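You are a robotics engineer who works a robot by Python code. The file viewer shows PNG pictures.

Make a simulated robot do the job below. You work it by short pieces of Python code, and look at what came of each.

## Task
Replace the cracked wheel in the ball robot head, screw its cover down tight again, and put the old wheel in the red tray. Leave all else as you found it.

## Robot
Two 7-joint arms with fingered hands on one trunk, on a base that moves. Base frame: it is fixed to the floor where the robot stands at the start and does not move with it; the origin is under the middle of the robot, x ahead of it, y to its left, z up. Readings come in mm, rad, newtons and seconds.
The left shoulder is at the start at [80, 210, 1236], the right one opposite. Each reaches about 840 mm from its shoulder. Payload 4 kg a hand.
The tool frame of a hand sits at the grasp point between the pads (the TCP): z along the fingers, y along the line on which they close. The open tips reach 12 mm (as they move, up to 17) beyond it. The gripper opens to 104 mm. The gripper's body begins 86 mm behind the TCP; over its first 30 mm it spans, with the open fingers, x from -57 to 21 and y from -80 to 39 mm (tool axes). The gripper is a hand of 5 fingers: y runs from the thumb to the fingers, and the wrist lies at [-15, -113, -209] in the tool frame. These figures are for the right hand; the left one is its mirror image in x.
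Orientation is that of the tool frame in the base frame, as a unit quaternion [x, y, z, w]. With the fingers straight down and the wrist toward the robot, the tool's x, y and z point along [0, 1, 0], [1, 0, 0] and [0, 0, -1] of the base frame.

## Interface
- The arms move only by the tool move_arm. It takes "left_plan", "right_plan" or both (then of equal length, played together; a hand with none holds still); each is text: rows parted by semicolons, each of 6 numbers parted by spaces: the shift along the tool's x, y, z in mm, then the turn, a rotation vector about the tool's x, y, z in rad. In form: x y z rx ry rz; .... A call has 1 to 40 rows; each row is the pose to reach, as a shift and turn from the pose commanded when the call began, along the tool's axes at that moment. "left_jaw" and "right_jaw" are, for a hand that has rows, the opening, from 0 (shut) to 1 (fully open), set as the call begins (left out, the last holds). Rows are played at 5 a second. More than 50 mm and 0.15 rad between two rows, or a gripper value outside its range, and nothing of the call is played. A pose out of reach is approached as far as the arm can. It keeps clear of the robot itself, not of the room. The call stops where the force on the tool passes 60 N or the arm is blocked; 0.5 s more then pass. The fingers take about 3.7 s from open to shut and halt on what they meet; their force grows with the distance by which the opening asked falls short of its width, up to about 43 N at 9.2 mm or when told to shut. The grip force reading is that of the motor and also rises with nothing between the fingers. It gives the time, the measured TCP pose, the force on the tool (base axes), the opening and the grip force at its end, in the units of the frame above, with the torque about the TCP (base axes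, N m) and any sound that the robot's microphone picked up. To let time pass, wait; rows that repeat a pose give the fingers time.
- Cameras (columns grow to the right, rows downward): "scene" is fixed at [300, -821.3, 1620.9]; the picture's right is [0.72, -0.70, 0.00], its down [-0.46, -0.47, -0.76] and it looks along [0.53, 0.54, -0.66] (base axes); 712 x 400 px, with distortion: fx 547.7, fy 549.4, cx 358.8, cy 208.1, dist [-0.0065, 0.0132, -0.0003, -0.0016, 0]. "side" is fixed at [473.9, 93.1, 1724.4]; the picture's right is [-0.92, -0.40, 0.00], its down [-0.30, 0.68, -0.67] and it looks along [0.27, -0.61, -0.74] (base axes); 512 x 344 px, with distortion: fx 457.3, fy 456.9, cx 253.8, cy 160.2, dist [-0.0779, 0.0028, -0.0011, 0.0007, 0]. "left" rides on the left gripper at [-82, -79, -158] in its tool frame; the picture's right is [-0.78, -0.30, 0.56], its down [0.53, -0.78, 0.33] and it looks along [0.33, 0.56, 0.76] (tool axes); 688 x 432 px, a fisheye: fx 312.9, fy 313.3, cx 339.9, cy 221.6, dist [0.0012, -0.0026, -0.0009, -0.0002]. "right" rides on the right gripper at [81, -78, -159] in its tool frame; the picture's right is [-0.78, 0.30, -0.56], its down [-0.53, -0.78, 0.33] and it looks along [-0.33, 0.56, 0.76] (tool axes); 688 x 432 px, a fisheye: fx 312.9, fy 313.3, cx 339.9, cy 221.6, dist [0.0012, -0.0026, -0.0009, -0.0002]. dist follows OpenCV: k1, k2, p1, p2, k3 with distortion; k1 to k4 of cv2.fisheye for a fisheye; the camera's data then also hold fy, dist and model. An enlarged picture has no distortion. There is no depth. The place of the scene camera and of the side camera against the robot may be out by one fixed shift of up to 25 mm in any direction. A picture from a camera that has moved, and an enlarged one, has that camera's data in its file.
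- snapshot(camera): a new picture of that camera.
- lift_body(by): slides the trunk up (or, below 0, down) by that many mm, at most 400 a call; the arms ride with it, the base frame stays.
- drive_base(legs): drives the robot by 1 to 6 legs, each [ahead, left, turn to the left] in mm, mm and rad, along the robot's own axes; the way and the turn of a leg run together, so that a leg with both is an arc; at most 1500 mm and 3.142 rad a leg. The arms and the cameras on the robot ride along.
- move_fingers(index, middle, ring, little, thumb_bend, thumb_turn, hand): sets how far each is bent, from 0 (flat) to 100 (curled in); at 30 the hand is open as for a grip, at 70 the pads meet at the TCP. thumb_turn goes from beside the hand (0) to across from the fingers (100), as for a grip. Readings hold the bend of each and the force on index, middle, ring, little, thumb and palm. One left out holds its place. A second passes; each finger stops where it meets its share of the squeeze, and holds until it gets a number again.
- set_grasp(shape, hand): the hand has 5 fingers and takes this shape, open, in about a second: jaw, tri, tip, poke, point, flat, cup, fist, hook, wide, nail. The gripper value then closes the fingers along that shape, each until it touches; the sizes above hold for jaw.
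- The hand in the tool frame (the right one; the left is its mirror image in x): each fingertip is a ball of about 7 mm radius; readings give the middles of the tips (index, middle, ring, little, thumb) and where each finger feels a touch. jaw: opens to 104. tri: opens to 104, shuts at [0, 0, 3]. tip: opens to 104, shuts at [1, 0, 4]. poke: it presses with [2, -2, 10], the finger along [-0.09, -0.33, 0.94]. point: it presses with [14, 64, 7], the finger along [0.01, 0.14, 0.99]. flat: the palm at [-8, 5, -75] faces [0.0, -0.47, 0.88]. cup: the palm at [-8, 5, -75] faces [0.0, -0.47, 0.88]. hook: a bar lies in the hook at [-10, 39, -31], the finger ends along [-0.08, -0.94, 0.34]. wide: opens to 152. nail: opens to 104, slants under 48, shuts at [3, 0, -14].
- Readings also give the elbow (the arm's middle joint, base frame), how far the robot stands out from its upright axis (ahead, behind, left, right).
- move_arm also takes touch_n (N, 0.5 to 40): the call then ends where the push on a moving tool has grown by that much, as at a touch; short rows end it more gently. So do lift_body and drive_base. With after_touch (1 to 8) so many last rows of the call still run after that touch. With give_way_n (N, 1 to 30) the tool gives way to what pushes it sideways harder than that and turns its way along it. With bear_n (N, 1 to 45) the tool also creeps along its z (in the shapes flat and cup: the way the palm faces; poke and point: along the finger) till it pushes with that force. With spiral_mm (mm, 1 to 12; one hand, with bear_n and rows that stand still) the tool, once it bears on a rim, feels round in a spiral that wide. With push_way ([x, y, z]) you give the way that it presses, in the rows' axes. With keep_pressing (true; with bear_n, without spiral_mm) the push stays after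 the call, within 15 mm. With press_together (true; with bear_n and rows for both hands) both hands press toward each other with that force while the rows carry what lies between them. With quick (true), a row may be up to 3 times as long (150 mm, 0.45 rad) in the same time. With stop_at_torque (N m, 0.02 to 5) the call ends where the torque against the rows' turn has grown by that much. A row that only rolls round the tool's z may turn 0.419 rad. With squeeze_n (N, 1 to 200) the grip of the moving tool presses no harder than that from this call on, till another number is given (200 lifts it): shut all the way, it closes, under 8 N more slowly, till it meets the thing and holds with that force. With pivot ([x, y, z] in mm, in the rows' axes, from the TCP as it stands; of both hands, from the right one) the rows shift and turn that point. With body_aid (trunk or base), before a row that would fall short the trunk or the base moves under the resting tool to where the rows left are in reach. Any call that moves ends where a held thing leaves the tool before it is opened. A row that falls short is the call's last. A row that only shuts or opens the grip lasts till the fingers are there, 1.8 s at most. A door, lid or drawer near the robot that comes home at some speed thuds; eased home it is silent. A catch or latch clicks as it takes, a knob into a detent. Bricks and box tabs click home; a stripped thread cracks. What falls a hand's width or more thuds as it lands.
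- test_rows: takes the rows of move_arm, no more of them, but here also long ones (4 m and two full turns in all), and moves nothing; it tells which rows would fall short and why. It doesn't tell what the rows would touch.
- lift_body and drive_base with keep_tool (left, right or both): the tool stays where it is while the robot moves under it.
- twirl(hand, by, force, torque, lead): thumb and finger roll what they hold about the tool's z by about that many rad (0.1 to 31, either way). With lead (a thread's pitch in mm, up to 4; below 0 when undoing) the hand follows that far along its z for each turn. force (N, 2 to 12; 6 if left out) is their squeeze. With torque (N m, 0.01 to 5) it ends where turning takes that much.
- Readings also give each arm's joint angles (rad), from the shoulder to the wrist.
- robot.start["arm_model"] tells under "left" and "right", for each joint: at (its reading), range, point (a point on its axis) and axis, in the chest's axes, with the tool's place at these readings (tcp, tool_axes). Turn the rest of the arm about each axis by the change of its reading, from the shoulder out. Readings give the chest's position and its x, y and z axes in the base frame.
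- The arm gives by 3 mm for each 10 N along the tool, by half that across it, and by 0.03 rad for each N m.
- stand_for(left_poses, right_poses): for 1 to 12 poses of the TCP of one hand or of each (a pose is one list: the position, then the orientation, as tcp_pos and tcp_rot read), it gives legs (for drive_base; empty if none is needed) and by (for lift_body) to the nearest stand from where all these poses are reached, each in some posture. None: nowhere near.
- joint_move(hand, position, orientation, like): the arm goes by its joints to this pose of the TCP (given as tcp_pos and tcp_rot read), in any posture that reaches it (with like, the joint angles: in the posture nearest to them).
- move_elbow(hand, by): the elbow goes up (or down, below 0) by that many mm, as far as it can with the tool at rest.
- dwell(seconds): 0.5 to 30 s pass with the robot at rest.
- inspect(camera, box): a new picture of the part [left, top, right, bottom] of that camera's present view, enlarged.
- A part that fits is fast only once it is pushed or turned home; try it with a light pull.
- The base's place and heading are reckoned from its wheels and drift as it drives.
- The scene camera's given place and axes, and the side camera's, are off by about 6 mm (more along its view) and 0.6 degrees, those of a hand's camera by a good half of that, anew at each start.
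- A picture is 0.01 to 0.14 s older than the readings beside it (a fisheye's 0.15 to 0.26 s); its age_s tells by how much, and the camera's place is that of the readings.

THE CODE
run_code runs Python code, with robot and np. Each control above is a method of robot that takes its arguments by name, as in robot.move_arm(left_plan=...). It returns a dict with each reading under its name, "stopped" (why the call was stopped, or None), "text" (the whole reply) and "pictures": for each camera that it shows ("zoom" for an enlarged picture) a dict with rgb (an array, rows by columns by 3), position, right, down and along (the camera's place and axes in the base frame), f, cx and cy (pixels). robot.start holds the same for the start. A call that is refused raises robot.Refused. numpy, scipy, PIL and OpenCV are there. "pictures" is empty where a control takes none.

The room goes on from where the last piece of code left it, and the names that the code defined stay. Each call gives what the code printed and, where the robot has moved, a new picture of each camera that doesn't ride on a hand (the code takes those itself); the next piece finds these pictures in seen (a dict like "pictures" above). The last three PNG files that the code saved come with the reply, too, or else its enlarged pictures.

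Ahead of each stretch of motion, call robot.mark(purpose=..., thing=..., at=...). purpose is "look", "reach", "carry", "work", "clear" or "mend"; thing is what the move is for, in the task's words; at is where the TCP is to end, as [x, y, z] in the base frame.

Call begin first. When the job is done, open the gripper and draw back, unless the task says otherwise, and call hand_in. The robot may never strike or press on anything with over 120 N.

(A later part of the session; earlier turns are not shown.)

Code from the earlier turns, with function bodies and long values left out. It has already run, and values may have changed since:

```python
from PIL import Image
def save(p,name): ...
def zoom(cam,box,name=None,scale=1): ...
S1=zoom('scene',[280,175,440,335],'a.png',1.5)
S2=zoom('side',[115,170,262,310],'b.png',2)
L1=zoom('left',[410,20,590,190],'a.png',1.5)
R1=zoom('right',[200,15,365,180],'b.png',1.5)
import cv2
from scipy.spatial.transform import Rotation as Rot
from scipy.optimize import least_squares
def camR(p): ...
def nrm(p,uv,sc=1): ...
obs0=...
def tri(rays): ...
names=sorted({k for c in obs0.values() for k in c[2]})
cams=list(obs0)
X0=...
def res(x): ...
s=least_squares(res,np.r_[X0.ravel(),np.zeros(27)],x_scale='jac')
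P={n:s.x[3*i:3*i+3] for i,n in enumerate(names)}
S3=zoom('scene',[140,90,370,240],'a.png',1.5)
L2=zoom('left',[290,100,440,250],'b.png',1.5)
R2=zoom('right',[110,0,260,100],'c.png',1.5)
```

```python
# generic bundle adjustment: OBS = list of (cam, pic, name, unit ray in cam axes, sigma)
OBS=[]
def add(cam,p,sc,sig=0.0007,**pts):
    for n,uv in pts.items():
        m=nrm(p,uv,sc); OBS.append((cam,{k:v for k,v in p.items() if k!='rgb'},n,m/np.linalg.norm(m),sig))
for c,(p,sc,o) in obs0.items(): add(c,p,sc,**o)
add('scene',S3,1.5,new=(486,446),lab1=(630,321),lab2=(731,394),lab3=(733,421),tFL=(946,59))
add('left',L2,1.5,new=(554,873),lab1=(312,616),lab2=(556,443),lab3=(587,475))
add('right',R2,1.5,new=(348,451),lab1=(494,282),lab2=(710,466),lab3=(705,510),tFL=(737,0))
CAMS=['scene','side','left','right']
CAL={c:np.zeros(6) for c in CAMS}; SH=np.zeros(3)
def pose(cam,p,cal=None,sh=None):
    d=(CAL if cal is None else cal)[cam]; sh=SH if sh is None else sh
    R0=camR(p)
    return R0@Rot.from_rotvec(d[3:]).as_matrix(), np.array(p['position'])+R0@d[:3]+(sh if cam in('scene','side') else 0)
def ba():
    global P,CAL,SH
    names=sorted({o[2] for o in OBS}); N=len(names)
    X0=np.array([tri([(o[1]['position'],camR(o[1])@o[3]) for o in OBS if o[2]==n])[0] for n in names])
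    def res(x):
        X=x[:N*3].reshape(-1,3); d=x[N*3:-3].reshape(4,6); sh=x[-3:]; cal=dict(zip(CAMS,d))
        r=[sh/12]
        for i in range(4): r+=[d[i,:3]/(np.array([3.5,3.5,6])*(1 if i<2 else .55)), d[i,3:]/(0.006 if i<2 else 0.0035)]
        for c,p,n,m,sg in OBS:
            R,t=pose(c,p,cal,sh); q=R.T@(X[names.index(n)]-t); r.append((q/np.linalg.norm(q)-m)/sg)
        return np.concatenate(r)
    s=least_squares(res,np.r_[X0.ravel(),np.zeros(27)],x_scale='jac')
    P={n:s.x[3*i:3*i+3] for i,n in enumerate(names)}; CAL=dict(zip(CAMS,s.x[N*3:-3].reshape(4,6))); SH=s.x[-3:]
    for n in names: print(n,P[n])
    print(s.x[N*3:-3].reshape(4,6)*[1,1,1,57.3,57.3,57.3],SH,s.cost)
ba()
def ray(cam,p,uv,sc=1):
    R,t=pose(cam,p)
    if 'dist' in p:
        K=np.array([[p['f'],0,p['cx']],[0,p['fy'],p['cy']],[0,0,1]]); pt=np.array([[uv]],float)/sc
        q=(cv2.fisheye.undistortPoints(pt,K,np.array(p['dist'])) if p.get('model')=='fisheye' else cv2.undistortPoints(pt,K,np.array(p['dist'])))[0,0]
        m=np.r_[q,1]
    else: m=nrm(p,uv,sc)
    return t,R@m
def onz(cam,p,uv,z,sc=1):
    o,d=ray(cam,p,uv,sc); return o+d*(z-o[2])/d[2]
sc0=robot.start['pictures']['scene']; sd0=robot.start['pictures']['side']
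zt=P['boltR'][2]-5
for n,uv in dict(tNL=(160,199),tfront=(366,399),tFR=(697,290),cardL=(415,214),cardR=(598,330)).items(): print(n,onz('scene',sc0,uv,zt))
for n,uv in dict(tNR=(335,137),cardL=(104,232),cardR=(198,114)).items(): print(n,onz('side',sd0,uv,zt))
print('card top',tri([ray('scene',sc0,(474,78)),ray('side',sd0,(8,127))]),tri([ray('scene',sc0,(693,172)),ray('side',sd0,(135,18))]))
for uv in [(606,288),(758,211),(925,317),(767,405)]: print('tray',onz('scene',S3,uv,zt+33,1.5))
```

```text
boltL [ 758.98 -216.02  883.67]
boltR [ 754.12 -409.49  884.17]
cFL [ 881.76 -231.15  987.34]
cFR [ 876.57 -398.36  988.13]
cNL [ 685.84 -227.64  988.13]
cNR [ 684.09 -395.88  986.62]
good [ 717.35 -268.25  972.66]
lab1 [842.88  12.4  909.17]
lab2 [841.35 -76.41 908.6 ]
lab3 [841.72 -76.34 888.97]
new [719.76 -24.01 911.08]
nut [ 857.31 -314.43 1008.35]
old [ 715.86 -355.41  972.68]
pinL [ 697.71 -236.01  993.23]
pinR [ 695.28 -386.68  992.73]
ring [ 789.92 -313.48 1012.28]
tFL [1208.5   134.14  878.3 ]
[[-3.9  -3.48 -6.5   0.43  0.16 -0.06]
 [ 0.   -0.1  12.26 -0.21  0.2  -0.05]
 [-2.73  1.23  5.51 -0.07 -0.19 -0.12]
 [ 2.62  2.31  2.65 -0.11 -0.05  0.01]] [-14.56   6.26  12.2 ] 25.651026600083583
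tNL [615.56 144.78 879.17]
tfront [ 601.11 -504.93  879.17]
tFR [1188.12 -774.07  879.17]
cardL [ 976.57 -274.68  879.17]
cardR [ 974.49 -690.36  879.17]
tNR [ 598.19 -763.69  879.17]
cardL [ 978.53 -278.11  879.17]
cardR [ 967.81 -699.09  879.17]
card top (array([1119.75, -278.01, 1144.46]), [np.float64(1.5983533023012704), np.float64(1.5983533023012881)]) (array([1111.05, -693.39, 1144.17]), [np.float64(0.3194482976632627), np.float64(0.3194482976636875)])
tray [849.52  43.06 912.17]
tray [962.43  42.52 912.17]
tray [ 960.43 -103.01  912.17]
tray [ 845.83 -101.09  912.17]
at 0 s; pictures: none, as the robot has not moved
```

```python
def Rh(h,pitch=0):
    # fingers down, tool y at heading h (deg)
    B=np.array([[0,1,0],[1,0,0],[0,0,-1.]]).T
    return Rot.from_euler('z',h,degrees=True).as_matrix()@B@Rot.from_euler('x',pitch,degrees=True).as_matrix()
def pq(p,h): return [float(v) for v in list(p)+list(Rot.from_matrix(Rh(h)).as_quat())]
LP=[((857,-314,1002),-40),((716,-355,960),-65),((904,-30,905),-20),((720,-24,898),-30),((780,-150,897),-30),((857,-314,1080),-40)]
RP=[((790,-313,1002),30),((790,-313,1070),30),((740,-560,1060),30)]
print(robot.stand_for(left_poses=[pq(*a) for a in LP],right_poses=[pq(*a) for a in RP])['text'])
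AM=robot.start['arm_model']
def fk(side,q):
    m=AM[side]; R=np.eye(3); t=np.zeros(3); pts=[]
    for i in range(7):
        a=np.array(m['axis'][i]);a=a/np.linalg.norm(a); p=np.array(m['point'][i]); pts.append(R@p+t)
        Ri=Rot.from_rotvec(a*(q[i]-m['at'][i])).as_matrix()
        t=R@(p-Ri@p)+t; R=R@Ri
    return R@np.array(m['tcp'])+t, R@np.array(m['tool_axes']).T, np.array(pts)
def ik(side,p,R,chest,q0):
    rg=np.array(AM[side]['range']); mid=rg.mean(1); w=(rg[:,1]-rg[:,0])/2
    def f(q):
        x,Rx,_=fk(side,q)
        return np.r_[x+chest-p,300*Rot.from_matrix(R.T@Rx).as_rotvec(),0.5*((q-mid)/w)**3,0.1*(q-q0)]
    s=least_squares(f,np.clip(q0,rg[:,0]+1e-3,rg[:,1]-1e-3),bounds=(rg[:,0],rg[:,1]))
    return s.x,np.linalg.norm(s.fun[:6]),fk(side,s.x)[2][3]+chest
for ch in ([250,-220,1236],[280,-250,1236],[280,-250,1330]):
    print(ch)
    for side,L in (('left',LP),('right',RP)):
        for p,h in L:
            q,e,el=ik(side,np.array(p),Rh(h),np.array(ch),np.array(AM[side]['at'])); print(side,p,h,q,round(e,1),el.round())
```

```text
legs: [[300.0, -225.0, 0.0]]
by: 0.0
[250, -220, 1236]
left (857, -314, 1002) -40 [-0.06  1.18 -0.9   1.02  0.78 -1.23  0.14] 0.0 [ 601.  -10. 1112.]
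left (716, -355, 960) -65 [ 0.04  1.03 -1.14  1.4   0.94 -1.2   0.01] 0.0 [ 579.   21. 1076.]
left (904, -30, 905) -20 [ 0.46  0.9  -0.8   1.09  0.68 -1.13 -0.11] 0.0 [ 523.  105. 1039.]
left (720, -24, 898) -30 [ 0.94  0.38 -0.94  1.83  0.58 -1.44 -0.36] 0.0 [374.  83. 953.]
left (780, -150, 897) -30 [ 0.57  0.73 -1.17  1.59  0.58 -1.22  0.18] 0.0 [ 481.  113. 1008.]
left (857, -314, 1080) -40 [-0.06  1.36 -0.93  1.    0.9  -1.33  0.17] 0.0 [ 619.   -9. 1163.]
right (790, -313, 1002) 30 [ 0.66  1.16 -1.27  1.66  0.95 -1.27  0.34] 0.0 [ 530. -611. 1112.]
right (790, -313, 1070) 30 [ 0.65  1.37 -1.22  1.65  1.13 -1.34  0.39] 0.0 [ 549. -619. 1170.]
right (740, -560, 1060) 30 [ 1.27  1.23 -1.1   1.63  1.42 -1.42 -0.29] 0.0 [ 393. -700. 1128.]
[280, -250, 1236]
left (857, -314, 1002) -40 [ 0.11  1.17 -1.06  1.24  0.85 -1.25  0.24] 0.0 [ 626.    8. 1110.]
left (716, -355, 960) -65 [ 0.19  1.02 -1.25  1.59  0.95 -1.21  0.1 ] 0.0 [ 602.   28. 1074.]
left (904, -30, 905) -20 [ 0.62  0.85 -0.88  1.23  0.71 -1.17 -0.13] 0.0 [ 525.  100. 1028.]
left (720, -24, 898) -30 [ 0.84  0.22 -0.61  1.91  0.54 -1.57 -0.59] 0.0 [383.   6. 940.]
left (780, -150, 897) -30 [ 0.76  0.67 -1.26  1.73  0.59 -1.25  0.14] 0.0 [476. 101. 997.]
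left (857, -314, 1080) -40 [ 0.1   1.37 -1.06  1.23  1.   -1.35  0.28] 0.0 [ 645.   10. 1166.]
right (790, -313, 1002) 30 [ 0.63  1.18 -1.33  1.76  0.91 -1.29  0.5 ] 0.0 [ 568. -636. 1118.]
right (790, -313, 1070) 30 [ 0.61  1.39 -1.26  1.75  1.11 -1.35  0.55] 0.0 [ 587. -642. 1178.]
right (740, -560, 1060) 30 [ 1.32  1.21 -1.13  1.8   1.4  -1.43 -0.18] 0.0 [ 407. -732. 1123.]
[280, -250, 1330]
left (857, -314, 1002) -40 [ 0.05  0.91 -0.93  1.16  0.63 -1.13  0.11] 0.0 [ 586.  -12. 1137.]
left (716, -355, 960) -65 [ 0.15  0.69 -1.12  1.47  0.71 -1.13 -0.14] 0.0 [ 536.    6. 1093.]
left (904, -30, 905) -20 [ 0.48  0.66 -0.64  1.05  0.58 -0.99 -0.33] 0.0 [ 505.   51. 1084.]
left (720, -24, 898) -30 [ 0.38  0.05 -0.08  1.72  0.47 -1.32 -0.83] 0.0 [ 351.  -39. 1029.]
left (780, -150, 897) -30 [ 0.33  0.24 -0.55  1.54  0.32 -1.13 -0.32] 0.0 [ 406.  -11. 1034.]
left (857, -314, 1080) -40 [ 0.1   1.12 -1.04  1.23  0.81 -1.23  0.22] 0.0 [ 620.    6. 1192.]
right (790, -313, 1002) 30 [ 0.62  0.75 -1.24  1.68  0.58 -1.25  0.25] 0.0 [ 508. -590. 1107.]
right (790, -313, 1070) 30 [ 0.64  1.07 -1.33  1.75  0.82 -1.28  0.46] 0.0 [ 556. -629. 1184.]
right (740, -560, 1060) 30 [ 1.34  0.83 -1.14  1.79  1.1  -1.43 -0.37] 0.0 [ 390. -673. 1123.]
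at 0 s; pictures: scene, side
```

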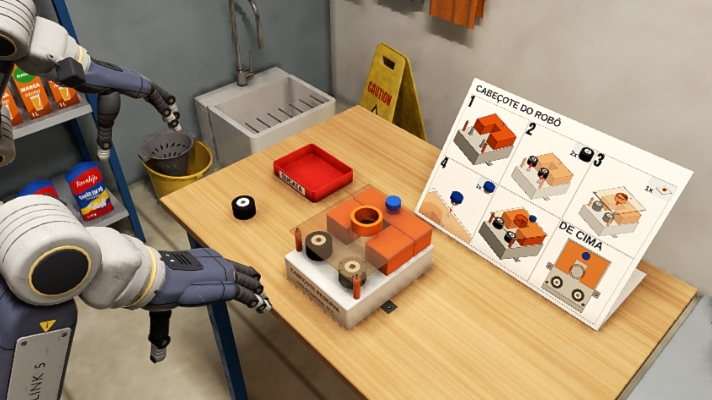

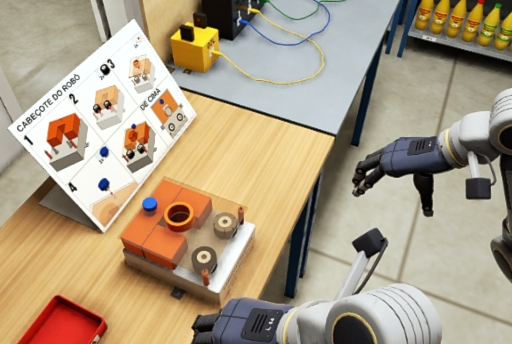

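```python
def proj(cam,p,X):
    R,t=pose(cam,p); q=(np.atleast_2d(X)-t)@R
    if 'dist' in p:
        K=np.array([[p['f'],0,p['cx']],[0,p['fy'],p['cy']],[0,0,1.]])
        if p.get('model')=='fisheye': return cv2.fisheye.projectPoints(q.reshape(-1,1,3),np.zeros(3),np.zeros(3),K,np.array(p['dist']))[0].reshape(-1,2)
        return cv2.projectPoints(q.reshape(-1,1,3),np.zeros(3),np.zeros(3),K,np.array(p['dist']))[0].reshape(-1,2)
    return np.c_[q[:,0]/q[:,2]*p['f']+p['cx'],q[:,1]/q[:,2]*p['f']+p['cy']]
SZ={'scene':(712,400),'side':(512,344),'left':(688,432),'right':(688,432)}
def snap(cam,name=None,scale=1):
    p=robot.snapshot(camera=cam)['pictures'][cam]
    if name:
        im=Image.fromarray(np.asarray(p['rgb']).astype(np.uint8)); im.resize((int(im.width*scale),int(im.height*scale)),Image.LANCZOS).save(name)
    return p
def look(cam,X,half,name=None,scale=1):
    p=snap(cam); uv=proj(cam,p,np.array(X,float))[0]; d=np.linalg.norm(np.array(X)-p['position']); h=half/d*p['f']
    W,H=SZ[cam]
    box=[max(0,uv[0]-h),max(0,uv[1]-h),min(W,uv[0]+h),min(H,uv[1]+h)]
    return zoom(cam,[int(round(v)) for v in box],name,scale)
def top(cam,p,C,half=30,n=480):
    # rectified view on plane z=C[2]; up = +x, left = +y
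    g=(np.arange(n)-(n-1)/2)/n*2*half
    X=np.stack(np.broadcast_arrays(C[0]-g[:,None],C[1]-g[None,:],C[2]+0*g[:,None]),-1).reshape(-1,3)
    uv=proj(cam,p,X).reshape(n,n,2).astype(np.float32)
    return cv2.remap(np.asarray(p['rgb']).astype(np.uint8),uv[...,0],uv[...,1],cv2.INTER_CUBIC)
REF={}
for c in CAMS:
    for n in ('old','new','nut','pinL','pinR','good','ring'):
        if c=='side' and n=='new': continue
        REF[c,n]=look(c,P[n],35)
rows=[np.hstack([top(c,REF[c,n],P[n],30,300) if (c,n) in REF else np.zeros((300,300,3),np.uint8) for c in CAMS]) for n in ('old','new','nut','ring')]
Image.fromarray(np.vstack(rows)).save('a.png')
save(REF['scene','nut'],'b.png'); save(REF['left','nut'],'c.png')
```

```text
at 0 s; pictures: a.png, b.png, c.png
```

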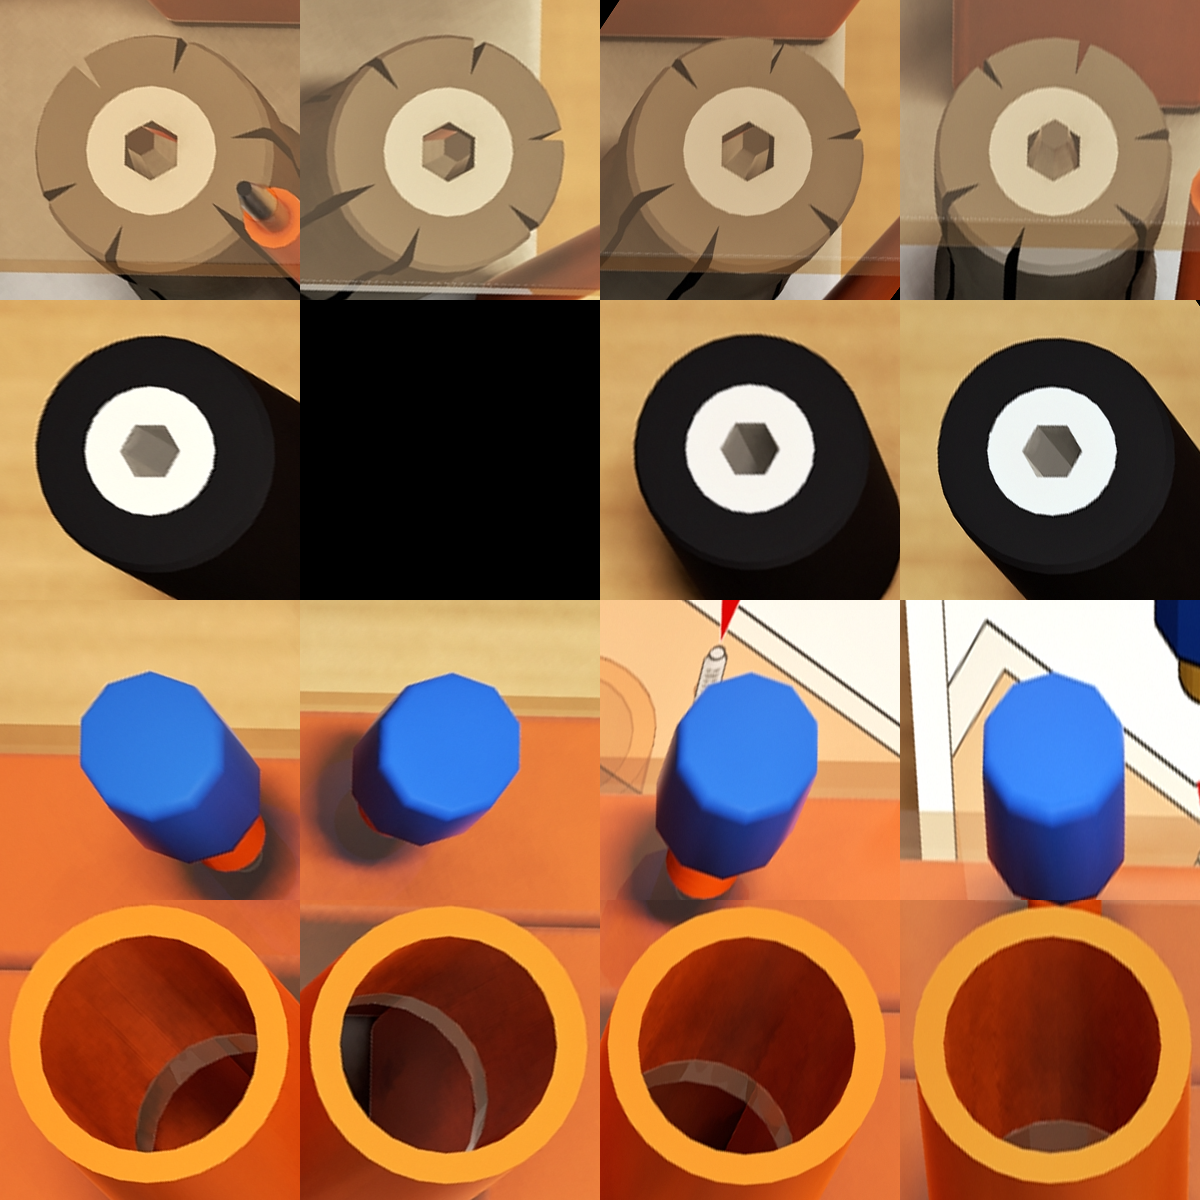

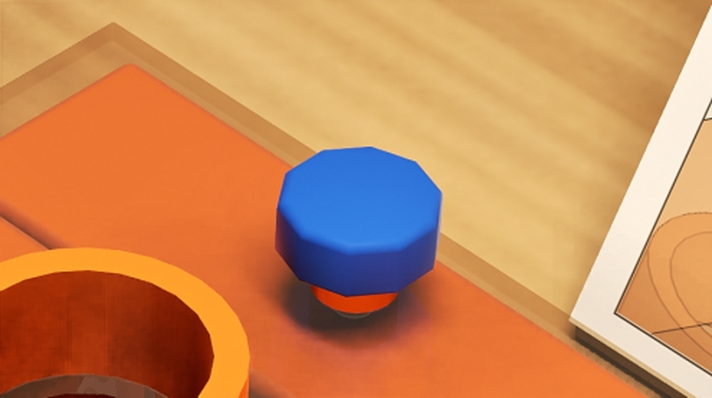

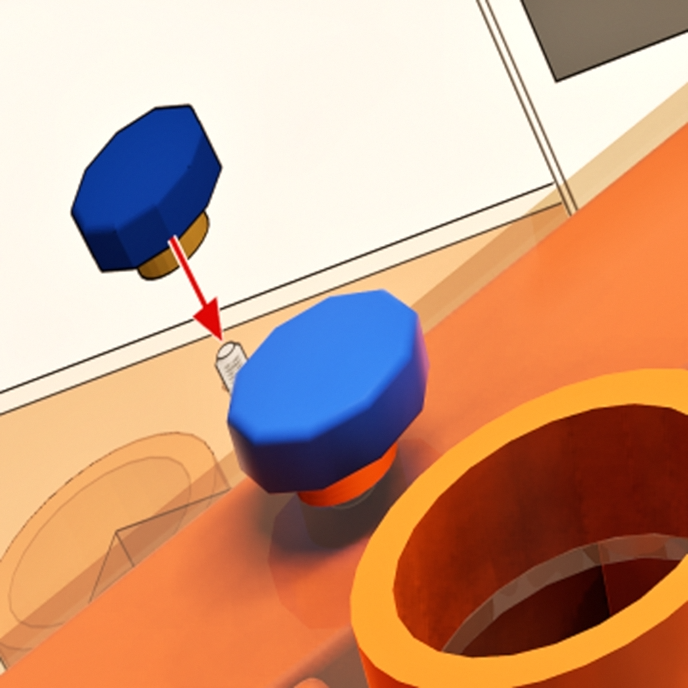

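```python
robot.mark(purpose='reach',thing="cover's thumb screw",at=[804,-311,1180])
r=robot.drive_base(legs=[[270,-230,0]]); print(r['text'])
ST=r
a=snap('left');b=snap('right'); Image.fromarray(np.vstack([a['rgb'],b['rgb']]).astype(np.uint8)).save('a.png')
```

```text
t: 2.8
left_tcp_pos: [807.0, -316.3, 1178.3]
left_tcp_rot: [0.709, 0.705, 0.0, -0.003]
left_force: [0.4, -0.2, 0.1]
left_ft_torque: [-0.02, -0.02, 0.02]
left_gripper_width: 103.8
left_grasp_force: 0.0
left_shape: jaw
left_bend: [30.0, 30.0, 30.0, 30.0, 30.0, 97.0]
left_finger forces: [0.0, 0.0, 0.0, 0.0, 0.0, 0.0]
left_fingertips: [[-6.3, 58.0, 3.2], [10.9, 58.7, 3.9], [28.4, 60.5, 0.6], [42.5, 57.4, -19.1], [-0.1, -59.2, 2.2]]
left_joint angles: [-0.316, 1.393, -0.611, 1.262, 0.267, -2.009, 0.806]
left_elbow: [636.6, -103.0, 1167.0]
right_tcp_pos: [699.6, -644.7, 1130.6]
right_tcp_rot: [0.709, 0.705, 0.0, -0.003]
right_force: [-0.1, 0.4, 0.4]
right_ft_torque: [0.01, -0.03, 0.05]
right_gripper_width: 103.8
right_grasp_force: 0.0
right_shape: jaw
right_bend: [30.0, 30.0, 30.0, 30.0, 30.0, 97.0]
right_finger forces: [0.0, 0.0, 0.0, 0.1, 0.1, 0.0]
right_fingertips: [[5.5, 57.9, 2.2], [-10.4, 59.4, 4.4], [-27.6, 59.1, -0.4], [-42.7, 56.9, -19.0], [-0.4, -59.3, 1.1]]
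right_joint angles: [1.114, 1.052, -0.443, 1.836, 0.941, -2.016, 0.002]
right_elbow: [453.1, -671.1, 1072.9]
trunk travel left (down, up): [-611.0, 229.0]
robot x, y, heading: [274.4, -230.8, -0.002]
stands out: [610.0, 270.0, 289.0, 512.0]
chest position: [278.1, -233.2, 1236.0]
chest axes: [[1.0, -0.0066, -0.0034], [0.0066, 1.0, 0.0023], [0.0033, -0.0024, 1.0]]
at 3 s; pictures: scene, side, a.png
```

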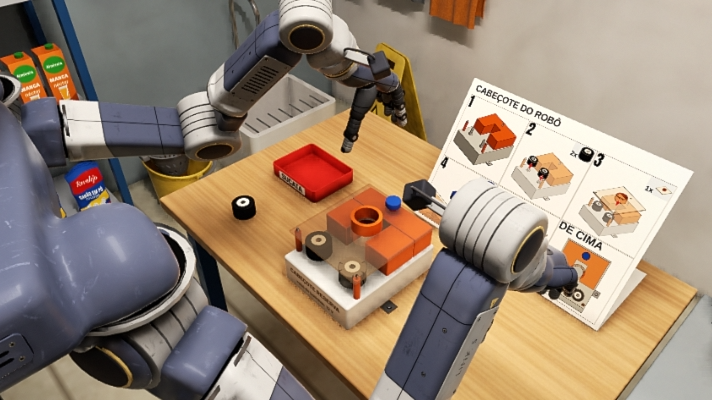

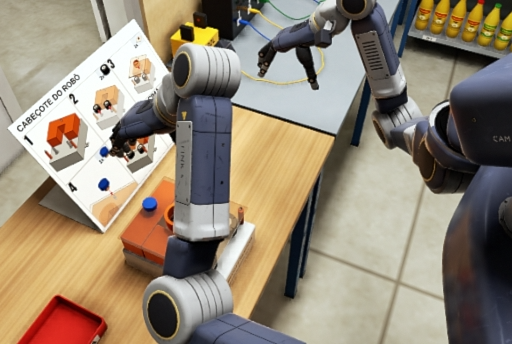

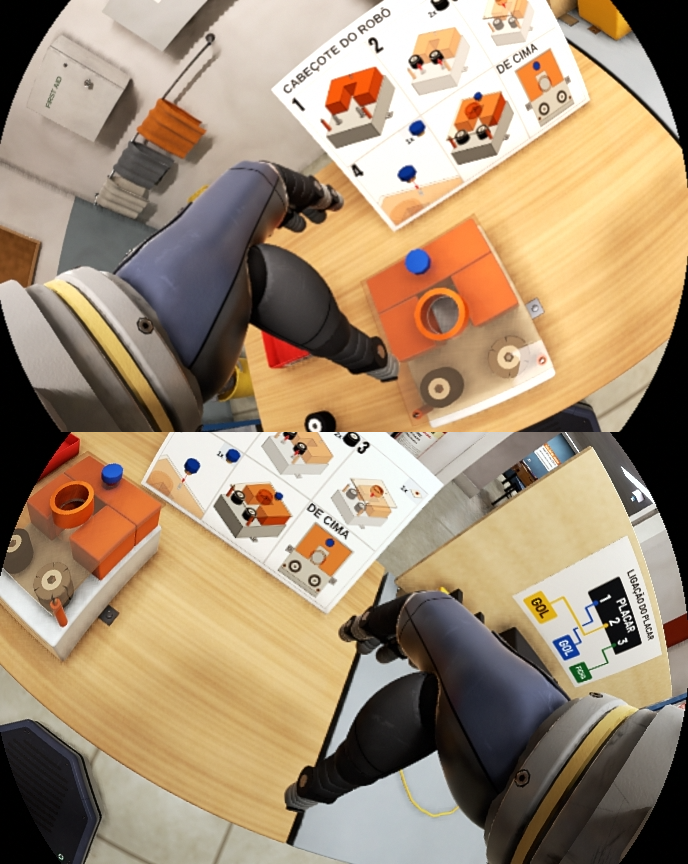

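```python
V2={}
for c in ('left','right'):
    for n in ('old','nut','pinR','good','ring'):
        V2[c,n]=look(c,P[n],50)
rows=[np.hstack([top(c,V2[c,n],P[n],45,300) for n in ('old','good','nut','ring')]) for c in ('left','right')]
Image.fromarray(np.vstack(rows)).save('a.png')
L3=zoom('left',[350,205,570,425],'b.png',1.5); R3=zoom('right',[0,10,200,210],'c.png',1.5)
```

```text
at 3 s; pictures: a.png, b.png, c.png
```

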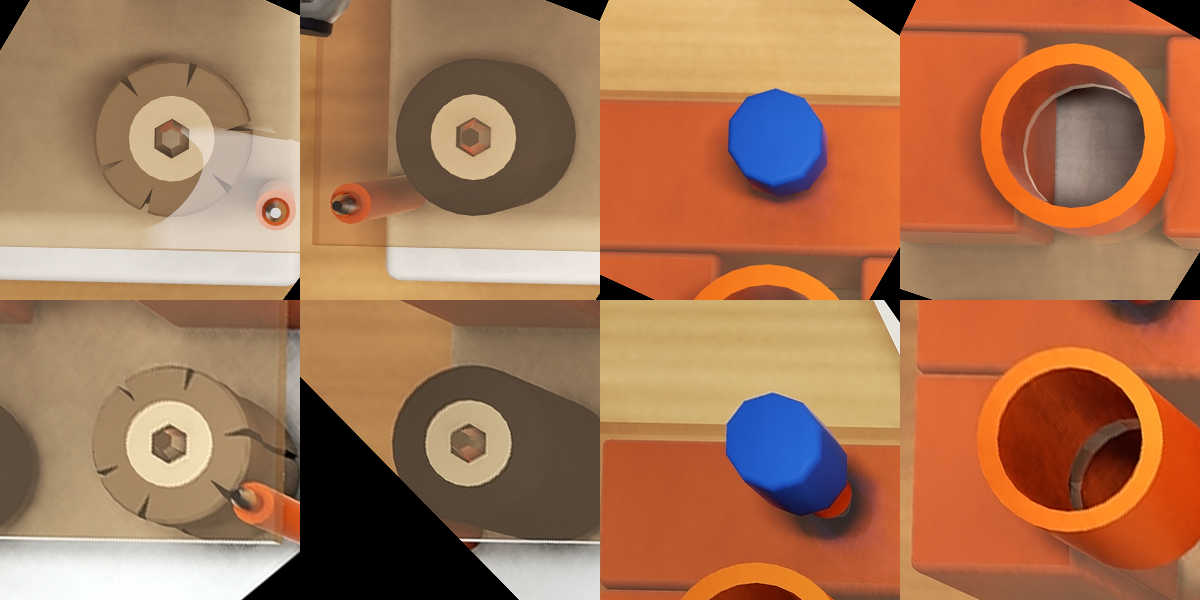

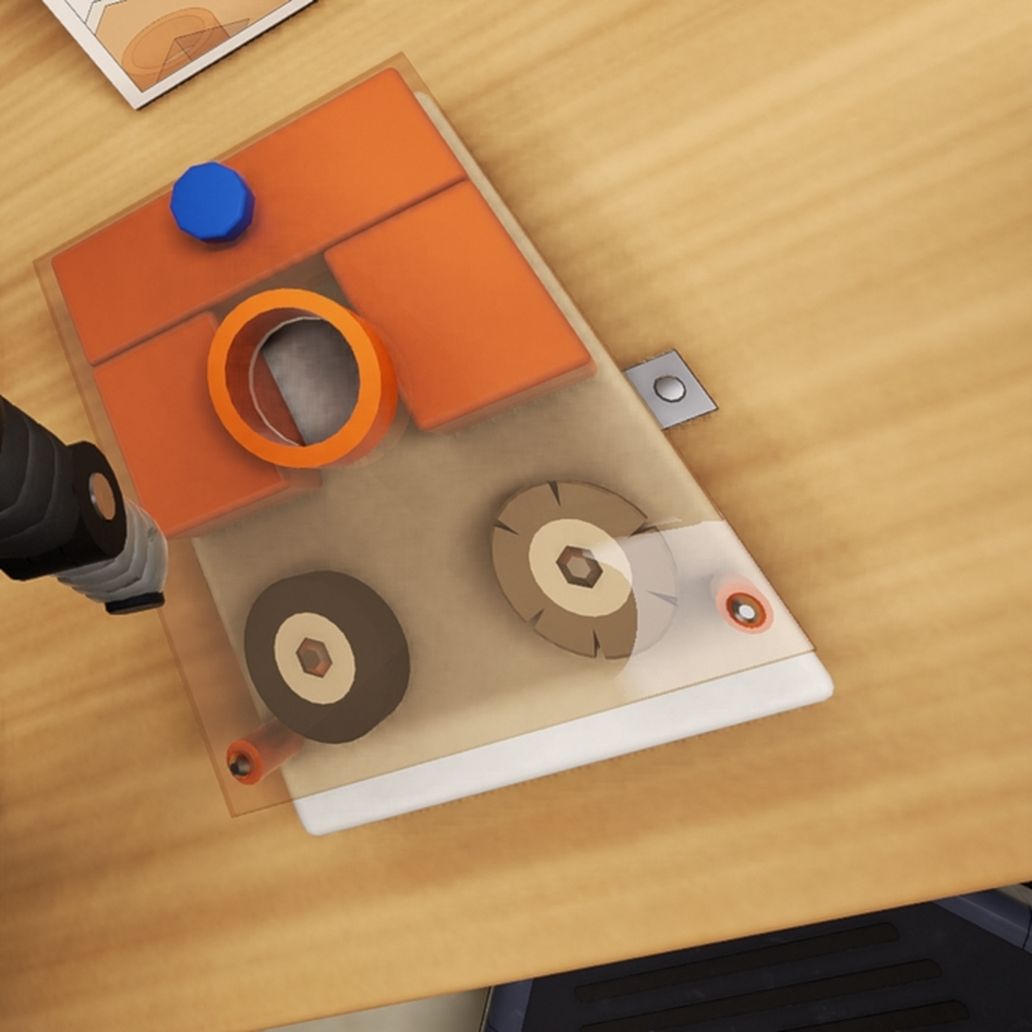

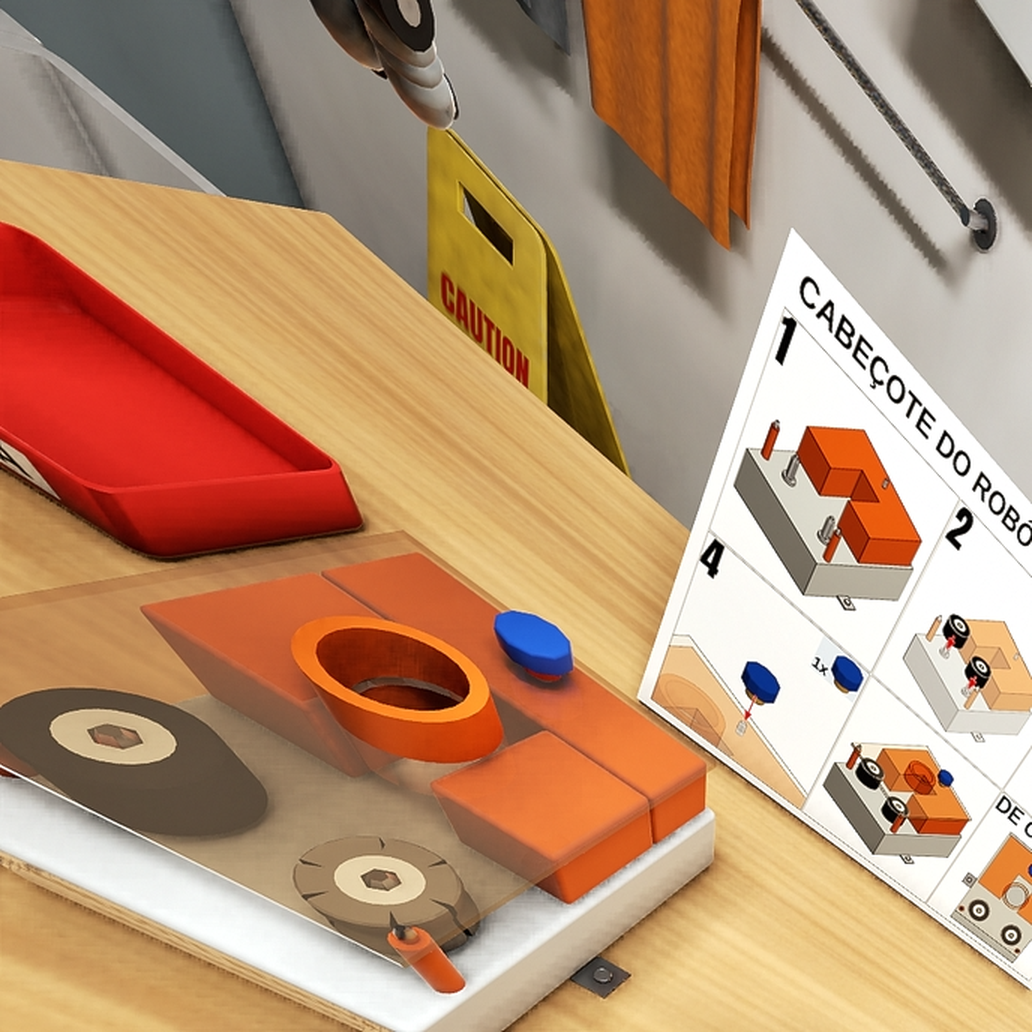

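```python
from scipy import ndimage as ndi
def fitcirc(cam,p,C,r0,sign,chan=None,half=45,search=12,dbg=None,poly=None,tol=1.5):
    # circle (or polygon: (n,phase)) on plane z=C[2]; sign=+1: inside brighter
    n=int(half*2*8); im=top(cam,p,C,half,n).astype(np.float32); k=n/(2*half)
    g=im.mean(2) if chan is None else im@np.array(chan,np.float32)
    g=ndi.gaussian_filter(g,1.5); gy,gx=np.gradient(g)
    th=np.linspace(0,2*np.pi,120,endpoint=False); du=-np.sin(th); dv=-np.cos(th)
    shape=np.ones_like(th) if poly is None else np.cos(np.pi/poly[0])/np.cos((th-np.radians(poly[1]))%(2*np.pi/poly[0])-np.pi/poly[0])
    c0=(n-1)/2; offs=np.arange(-search,search+.01,.25)*k
    U=np.clip((c0+offs[None,:,None]+du*r0*shape*k).round().astype(int),0,n-1); V=np.clip((c0+offs[:,None,None]+dv*r0*shape*k).round().astype(int),0,n-1)
    sc=np.clip(-sign*(gx[V,U]*du+gy[V,U]*dv),0,4).sum(2); i,j=np.unravel_index(sc.argmax(),sc.shape); cu,cv=c0+offs[j],c0+offs[i]
    rr=(r0*shape[:,None]+np.arange(-tol,tol,.03)[None,:])*k
    U=cu+du[:,None]*rr; V=cv+dv[:,None]*rr
    G=-sign*(ndi.map_coordinates(gx,[V,U],order=1)*du[:,None]+ndi.map_coordinates(gy,[V,U],order=1)*dv[:,None])
    b=G.argmax(1); w=G.max(1); ok=w>0.3*np.percentile(w,75); pu=U[np.arange(120),b][ok]; pv=V[np.arange(120),b][ok]
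    s=least_squares(lambda x:np.hypot(pu-x[0],pv-x[1])-x[2]*shape[ok],[cu,cv,r0*k],loss='cauchy',f_scale=1.0)
    X=np.array([C[0]-(s.x[1]-c0)/k,C[1]-(s.x[0]-c0)/k,C[2]])
    if dbg is not None:
        d=im.astype(np.uint8).copy()
        for a,b_ in zip(s.x[0]+du*s.x[2]*shape,s.x[1]+dv*s.x[2]*shape): cv2.circle(d,(int(round(a)),int(round(b_))),2,(0,255,0),-1)
        dbg.append(cv2.resize(d,(240,240),interpolation=cv2.INTER_AREA))
    return X,s.x[2]/k,int((np.abs(s.fun)<1.5).sum())
FEAT={'old':dict(r0=12.8,sign=1),'good':dict(r0=12.8,sign=1),'new':dict(r0=12.8,sign=1),'ring':dict(r0=21.7,sign=-1,chan=(0.3,1,0)),'nut':dict(r0=14.7,sign=1,chan=(-0.3,0.3,1),poly=(10,-1))}
OBS2=[]
def meta(p): return {k:v for k,v in p.items() if k!='rgb'}
def addX(cam,p,n,X,ep,sig=0.0003):
    R,t=pose(cam,p); m=R.T@(X-t); OBS2.append((cam,meta(p),n,m/np.linalg.norm(m),sig,ep))
def mosaic(ims,name,w=5):
    ims=list(ims)
    while len(ims)%w: ims.append(np.zeros_like(ims[0]))
    Image.fromarray(np.vstack([np.hstack(ims[i:i+w]) for i in range(0,len(ims),w)])).save(name)
dbg=[]
for D,ep in ((REF,0),(V2,1)):
    for (c,n),p in D.items():
        if n in FEAT:
            X,rad,cnt=fitcirc(c,p,P[n],dbg=dbg,**FEAT[n]); print(ep,c,n,X,round(rad,2),cnt); addX(c,p,n,X,ep,0.0006 if n=='nut' else 0.0003)
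mosaic(dbg,'a.png')
```

```text
0 scene old [ 715.74 -355.64  972.68] 12.87 120
0 scene new [719.53 -24.   911.08] 12.91 120
0 scene nut [ 858.09 -314.94 1008.35] 15.08 74
0 scene good [ 717.27 -268.22  972.66] 12.89 120
0 scene ring [ 791.11 -313.24 1012.28] 21.66 120
0 side old [ 715.47 -355.1   972.68] 12.85 120
0 side nut [ 857.86 -314.45 1008.35] 14.72 80
0 side good [ 717.32 -268.06  972.66] 12.86 120
0 side ring [ 790.94 -313.15 1012.28] 21.6 119
0 left old [ 715.58 -354.98  972.68] 12.85 120
0 left new [719.99 -24.01 911.08] 12.81 120
0 left nut [ 857.34 -314.06 1008.35] 14.77 59
0 left good [ 717.15 -267.89  972.66] 12.84 120
0 left ring [ 790.74 -312.82 1012.28] 21.63 120
0 right old [ 715.56 -356.13  972.68] 12.84 120
0 right new [719.48 -24.42 911.08] 12.83 120
0 right nut [ 856.92 -315.43 1008.35] 14.83 51
0 right good [ 717.38 -268.83  972.66] 12.84 120
0 right ring [ 790.92 -313.92 1012.28] 21.61 117
1 left old [ 719.25 -361.95  972.68] 12.8 119
1 left nut [ 861.1  -322.03 1008.35] 14.69 104
1 left good [ 721.21 -275.27  972.66] 12.79 120
1 left ring [ 794.19 -320.31 1012.28] 21.55 112
1 right old [ 717.68 -361.18  972.68] 12.89 117
1 right nut [ 859.93 -321.6  1008.35] 15.11 63
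1 right good [ 719.37 -273.79  972.66] 12.88 119
1 right ring [ 793.06 -319.43 1012.28] 21.6 119
at 3 s; pictures: a.png
```

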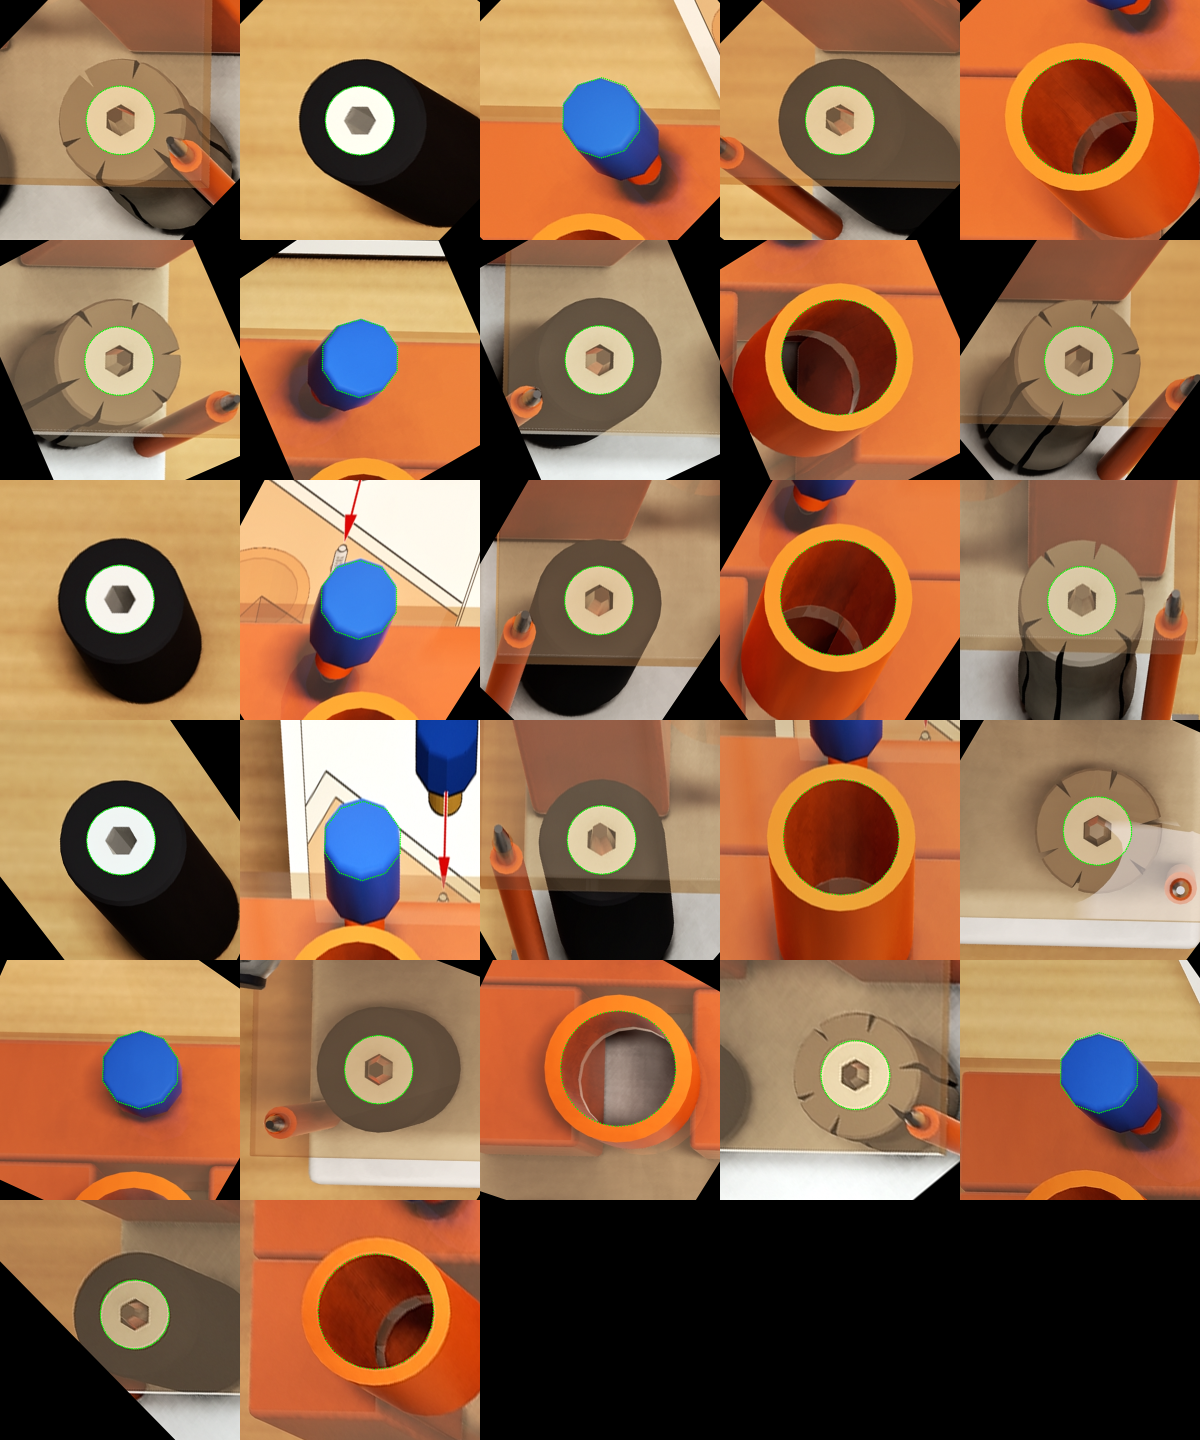

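```python
for c,p,n,m,sg in OBS:
    if n not in FEAT: OBS2.append((c,p,n,m,0.001,0))
def addpx(cam,p,sc,ep,sig=0.001,**pts):
    for n,uv in pts.items():
        m=nrm(p,uv,sc); OBS2.append((cam,meta(p),n,m/np.linalg.norm(m),sig,ep))
addpx('left',L3,1.5,1,cFR=(402,52),cFL=(33,262),cNL=(232,817),pinR=(746,611),pinL=(233,767),boltR=(669,387))
addpx('right',R3,1.5,1,cFL=(403,531),pinR=(393,919),boltR=(602,972),tFL=(328,213))
EP=np.zeros(3); EC=np.array([780,-310,0.])
def pose(cam,p,cal=None,sh=None,ep=None,epv=None):
    d=(CAL if cal is None else cal)[cam]; sh=SH if sh is None else sh; e=EP if epv is None else epv
    if '_R' not in p: p['_R']=camR(p)
    R0=p['_R']; fixed=cam in('scene','side')
    R=R0@cv2.Rodrigues(np.array(d[3:],float))[0]; t=np.array(p['position'])+R0@d[:3]+(sh if fixed else 0)
    if fixed or ep==0:
        Q=cv2.Rodrigues(np.array([0,0,e[2]],float))[0]; R=Q@R; t=Q@(t-EC)+EC+[e[0],e[1],0]
    return R,t
EXTRA=[]
def ba(show=('old','good','new','nut','ring','pinL','pinR','boltR','tFL')):
    global P,CAL,SH,EP,STOPD
    names=sorted({o[2] for o in OBS2}); N=len(names); G={}
    for o in OBS2: G.setdefault((o[0],o[5] if o[0] in('left','right') else 0,tuple(np.round(o[1]['position'],1))),[]).append(o)
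    keys=list(G); hs=[k for k in keys if k[0] in('left','right')]
    GD={k:(np.array([names.index(o[2]) for o in v]),np.array([o[3] for o in v]),np.array([o[4] for o in v])[:,None],v[0][1]) for k,v in G.items()}
    X0=np.array([P[n] if n in P else tri([(pose(o[0],o[1])[1],pose(o[0],o[1])[0]@o[3]) for o in OBS2 if o[2]==n])[0] for n in names])
    def res(x):
        X=x[:N*3].reshape(-1,3); d=x[N*3:N*3+24].reshape(4,6); sh=x[N*3+24:N*3+27]; e=x[N*3+27:N*3+30]; sd=x[N*3+30:].reshape(-1,6); cal=dict(zip(CAMS,d))
        r=[sh/12,e/[6,6,0.01],(sd/[.5,.5,.5,.0012,.0012,.0012]).ravel(),[(X[names.index('old'),2]-X[names.index('good'),2])/0.15]]
        for i in range(4): r+=[d[i,:3]/(np.array([3.5,3.5,7])*(1 if i<2 else .55)), d[i,3:]/(0.006 if i<2 else 0.0035)]
        for k,(ix,m,sg,p) in GD.items():
            R,t=pose(k[0],p,cal,sh,k[1],e)
            if k in hs: s_=sd[hs.index(k)]; t=t+s_[:3]; R=cv2.Rodrigues(s_[3:].copy())[0]@R
            q=(X[ix]-t)@R; r.append(((q/np.linalg.norm(q,axis=1)[:,None]-m)/sg).ravel())
        for f in EXTRA: r.append(np.atleast_1d(f(dict(zip(names,X)),cal,sh,e)))
        return np.concatenate(r)
    s=least_squares(res,np.r_[X0.ravel(),np.concatenate([CAL[c] for c in CAMS]),SH,EP,np.zeros(6*len(hs))],x_scale='jac',loss='soft_l1',f_scale=2)
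    sd=np.sqrt(np.diag(np.linalg.inv(s.jac.T@s.jac)))
    P.update({n:s.x[3*i:3*i+3] for i,n in enumerate(names)}); CAL=dict(zip(CAMS,s.x[N*3:N*3+24].reshape(4,6))); SH=s.x[N*3+24:N*3+27]; EP=s.x[N*3+27:N*3+30]; STOPD=dict(zip(hs,s.x[N*3+30:].reshape(-1,6)))
    for n in show:
        if n in names: i=names.index(n); print(n,P[n],'+-',sd[3*i:3*i+3])
    print(s.x[N*3:N*3+24].reshape(4,6)*[1,1,1,57.3,57.3,57.3],SH,EP*[1,1,57.3],round(s.cost,1),len(s.fun)-len(s.x))
ba()
for k,v in STOPD.items(): print(k[:2],v*[1,1,1,1e3,1e3,1e3])
for c in ('left','right'):
    Rt=Rot.from_quat(ST[c+'_tcp_rot']).as_matrix(); p=V2[c,'old']; print(c,Rt.T@(p['position']-ST[c+'_tcp_pos']), ST[c+'_tcp_rot'])
    Rt=Rot.from_quat(robot.start[c+'_tcp_rot']).as_matrix(); p=REF[c,'old']; print(c,Rt.T@(p['position']-robot.start[c+'_tcp_pos']))
print(robot.snapshot(camera='left').keys())
```

```text
old [ 718.79 -360.89  970.14] +- [2.31 2.14 4.11]
good [ 720.66 -273.4   970.15] +- [2.35 2.57 4.11]
new [724.62 -27.81 907.33] +- [2.68 4.31 4.8 ]
nut [ 862.21 -320.48 1005.01] +- [2.86 2.36 3.97]
ring [ 794.54 -318.84 1009.68] +- [2.53 2.33 3.89]
pinL [ 701.74 -240.93  990.42] +- [2.34 2.76 4.01]
pinR [ 698.17 -391.79  991.51] +- [2.28 2.04 3.99]
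boltR [ 757.67 -414.29  882.04] +- [2.5  2.04 4.77]
tFL [1214.15  128.59  874.85] +- [6.37 6.39 5.73]
[[-2.24 -2.5  -6.25  0.4   0.16  0.03]
 [ 0.35  0.34 11.   -0.11  0.18 -0.13]
 [-2.8   0.43  5.6  -0.22 -0.17 -0.01]
 [ 1.6   2.43  3.9  -0.13  0.01  0.03]] [-14.41   7.18  11.34] [ 2.32 -4.92 -0.15] 44.7 169
('left', 0) [ 0.05 -0.17 -0.04 -0.45 -0.05 -0.07]
('right', 0) [-0.01  0.12 -0.15  0.03  0.62  0.32]
('left', 1) [0.02 0.34 0.06 0.84 0.18 0.43]
('right', 1) [-0.04 -0.31  0.11 -0.1  -0.44 -0.52]
left [ -82.38  -80.21 -158.31] [0.709, 0.705, 0.0, -0.003]
left [ -80.85  -79.95 -158.4 ]
right [  81.54  -78.24 -158.92] [0.709, 0.705, 0.0, -0.003]
right [  80.93  -77.38 -159.85]
dict_keys(['stopped', 'text', 'taken', 'pictures'])
at 3 s; pictures: none, as the robot has not moved
```

```python
def tcp(side,st=None):
    st=ST if st is None else st
    return np.array(st[side+'_tcp_pos'],float),Rot.from_quat(st[side+'_tcp_rot']).as_matrix()
def tips(side,st=None):
    st=ST if st is None else st
    t,R=tcp(side,st); return t+np.array(st[side+'_fingertips'])@R.T
def face(cam,p,X,half=20,n=400):
    # view square to the ray through X; image up ~ +z. returns image and axes
    R,t=pose(cam,p); d=X-t; d/=np.linalg.norm(d); ex=np.cross(d,[0,0,1.]); ex/=np.linalg.norm(ex); ey=np.cross(d,ex)
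    g=(np.arange(n)-(n-1)/2)/n*2*half
    W=(X+g[None,:,None]*ex+g[:,None,None]*ey).reshape(-1,3); uv=proj(cam,p,W).reshape(n,n,2).astype(np.float32)
    return cv2.remap(np.asarray(p['rgb']).astype(np.uint8),uv[...,0],uv[...,1],cv2.INTER_CUBIC),ex,ey
TV=[];ims=[]
for cam,side,i in [('left','left',4),('left','left',0),('left','left',1),('scene','left',4),('scene','left',0),('right','left',4),('right','right',4),('right','right',0),('right','right',1),('side','right',4),('side','right',0),('side','left',1)]:
    X=tips(side)[i]; p=look(cam,X,30); im,ex,ey=face(cam,p,X,15,300)
    cv2.circle(im,(150,150),70,(0,255,0),1); cv2.putText(im,f'{len(TV)} {cam} {side} {i}',(3,15),0,.5,(255,255,0),1); ims.append(im); TV.append((cam,side,i,p,X,ex,ey))
mosaic(ims,'a.png',4)
```

```text
Traceback (most recent call last):
  File "code15", line 16, in <module>
    X=tips(side)[i]; p=look(cam,X,30); im,ex,ey=face(cam,p,X,15,300)
                       ~~~~^^^^^^^^^^
  File "code10", line 19, in look
    return zoom(cam,[int(round(v)) for v in box],name,scale)
  File "code2", line 3, in zoom
    r=robot.inspect(camera=cam,box=box); p=r['pictures']['zoom']
Refused: -20 is not a number from 0 to 432
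at 3 s; pictures: 108_zoom.png, 110_zoom.png, 112_zoom.png
```

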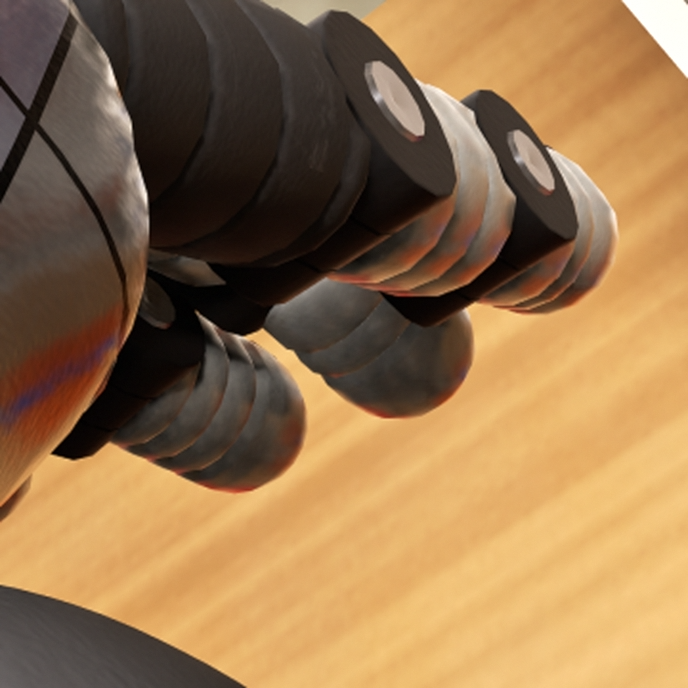

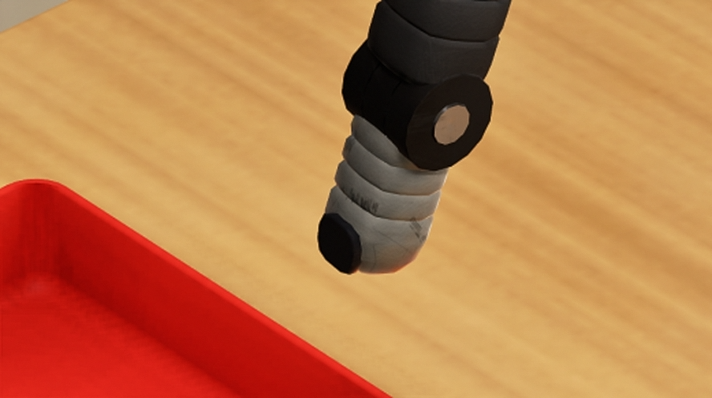

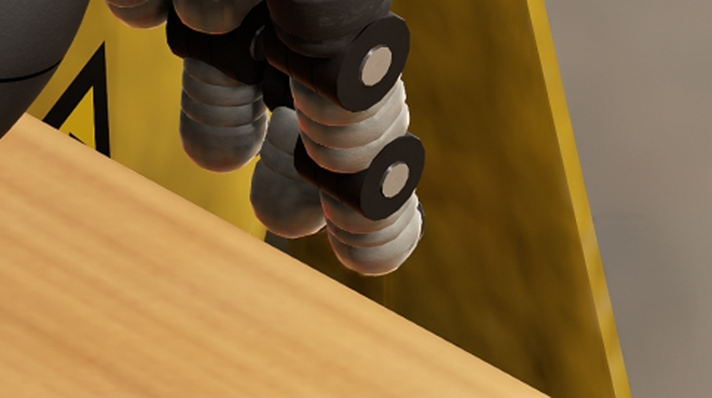

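```python
TV=[];ims=[]
for cam,side,i in [('left','left',4),('left','left',0),('left','left',1),('left','left',2),('scene','left',4),('scene','left',0),('scene','left',1),('side','left',2),('right','right',4),('right','right',0),('right','right',1),('right','right',2),('side','right',4),('side','right',0),('side','right',1),('side','left',1)]:
    X=tips(side)[i]; p=look(cam,X,30); im,ex,ey=face(cam,p,X,15,300)
    im=(255*(im/255.)**0.7).astype(np.uint8)
    cv2.circle(im,(150,150),70,(0,255,0),1); cv2.putText(im,f'{len(TV)} {cam} {side} {i}',(3,15),0,.5,(255,255,0),1); ims.append(im); TV.append((cam,side,i,p,X,ex,ey))
mosaic(ims,'a.png',4)
```

```text
at 3 s; pictures: a.png
```

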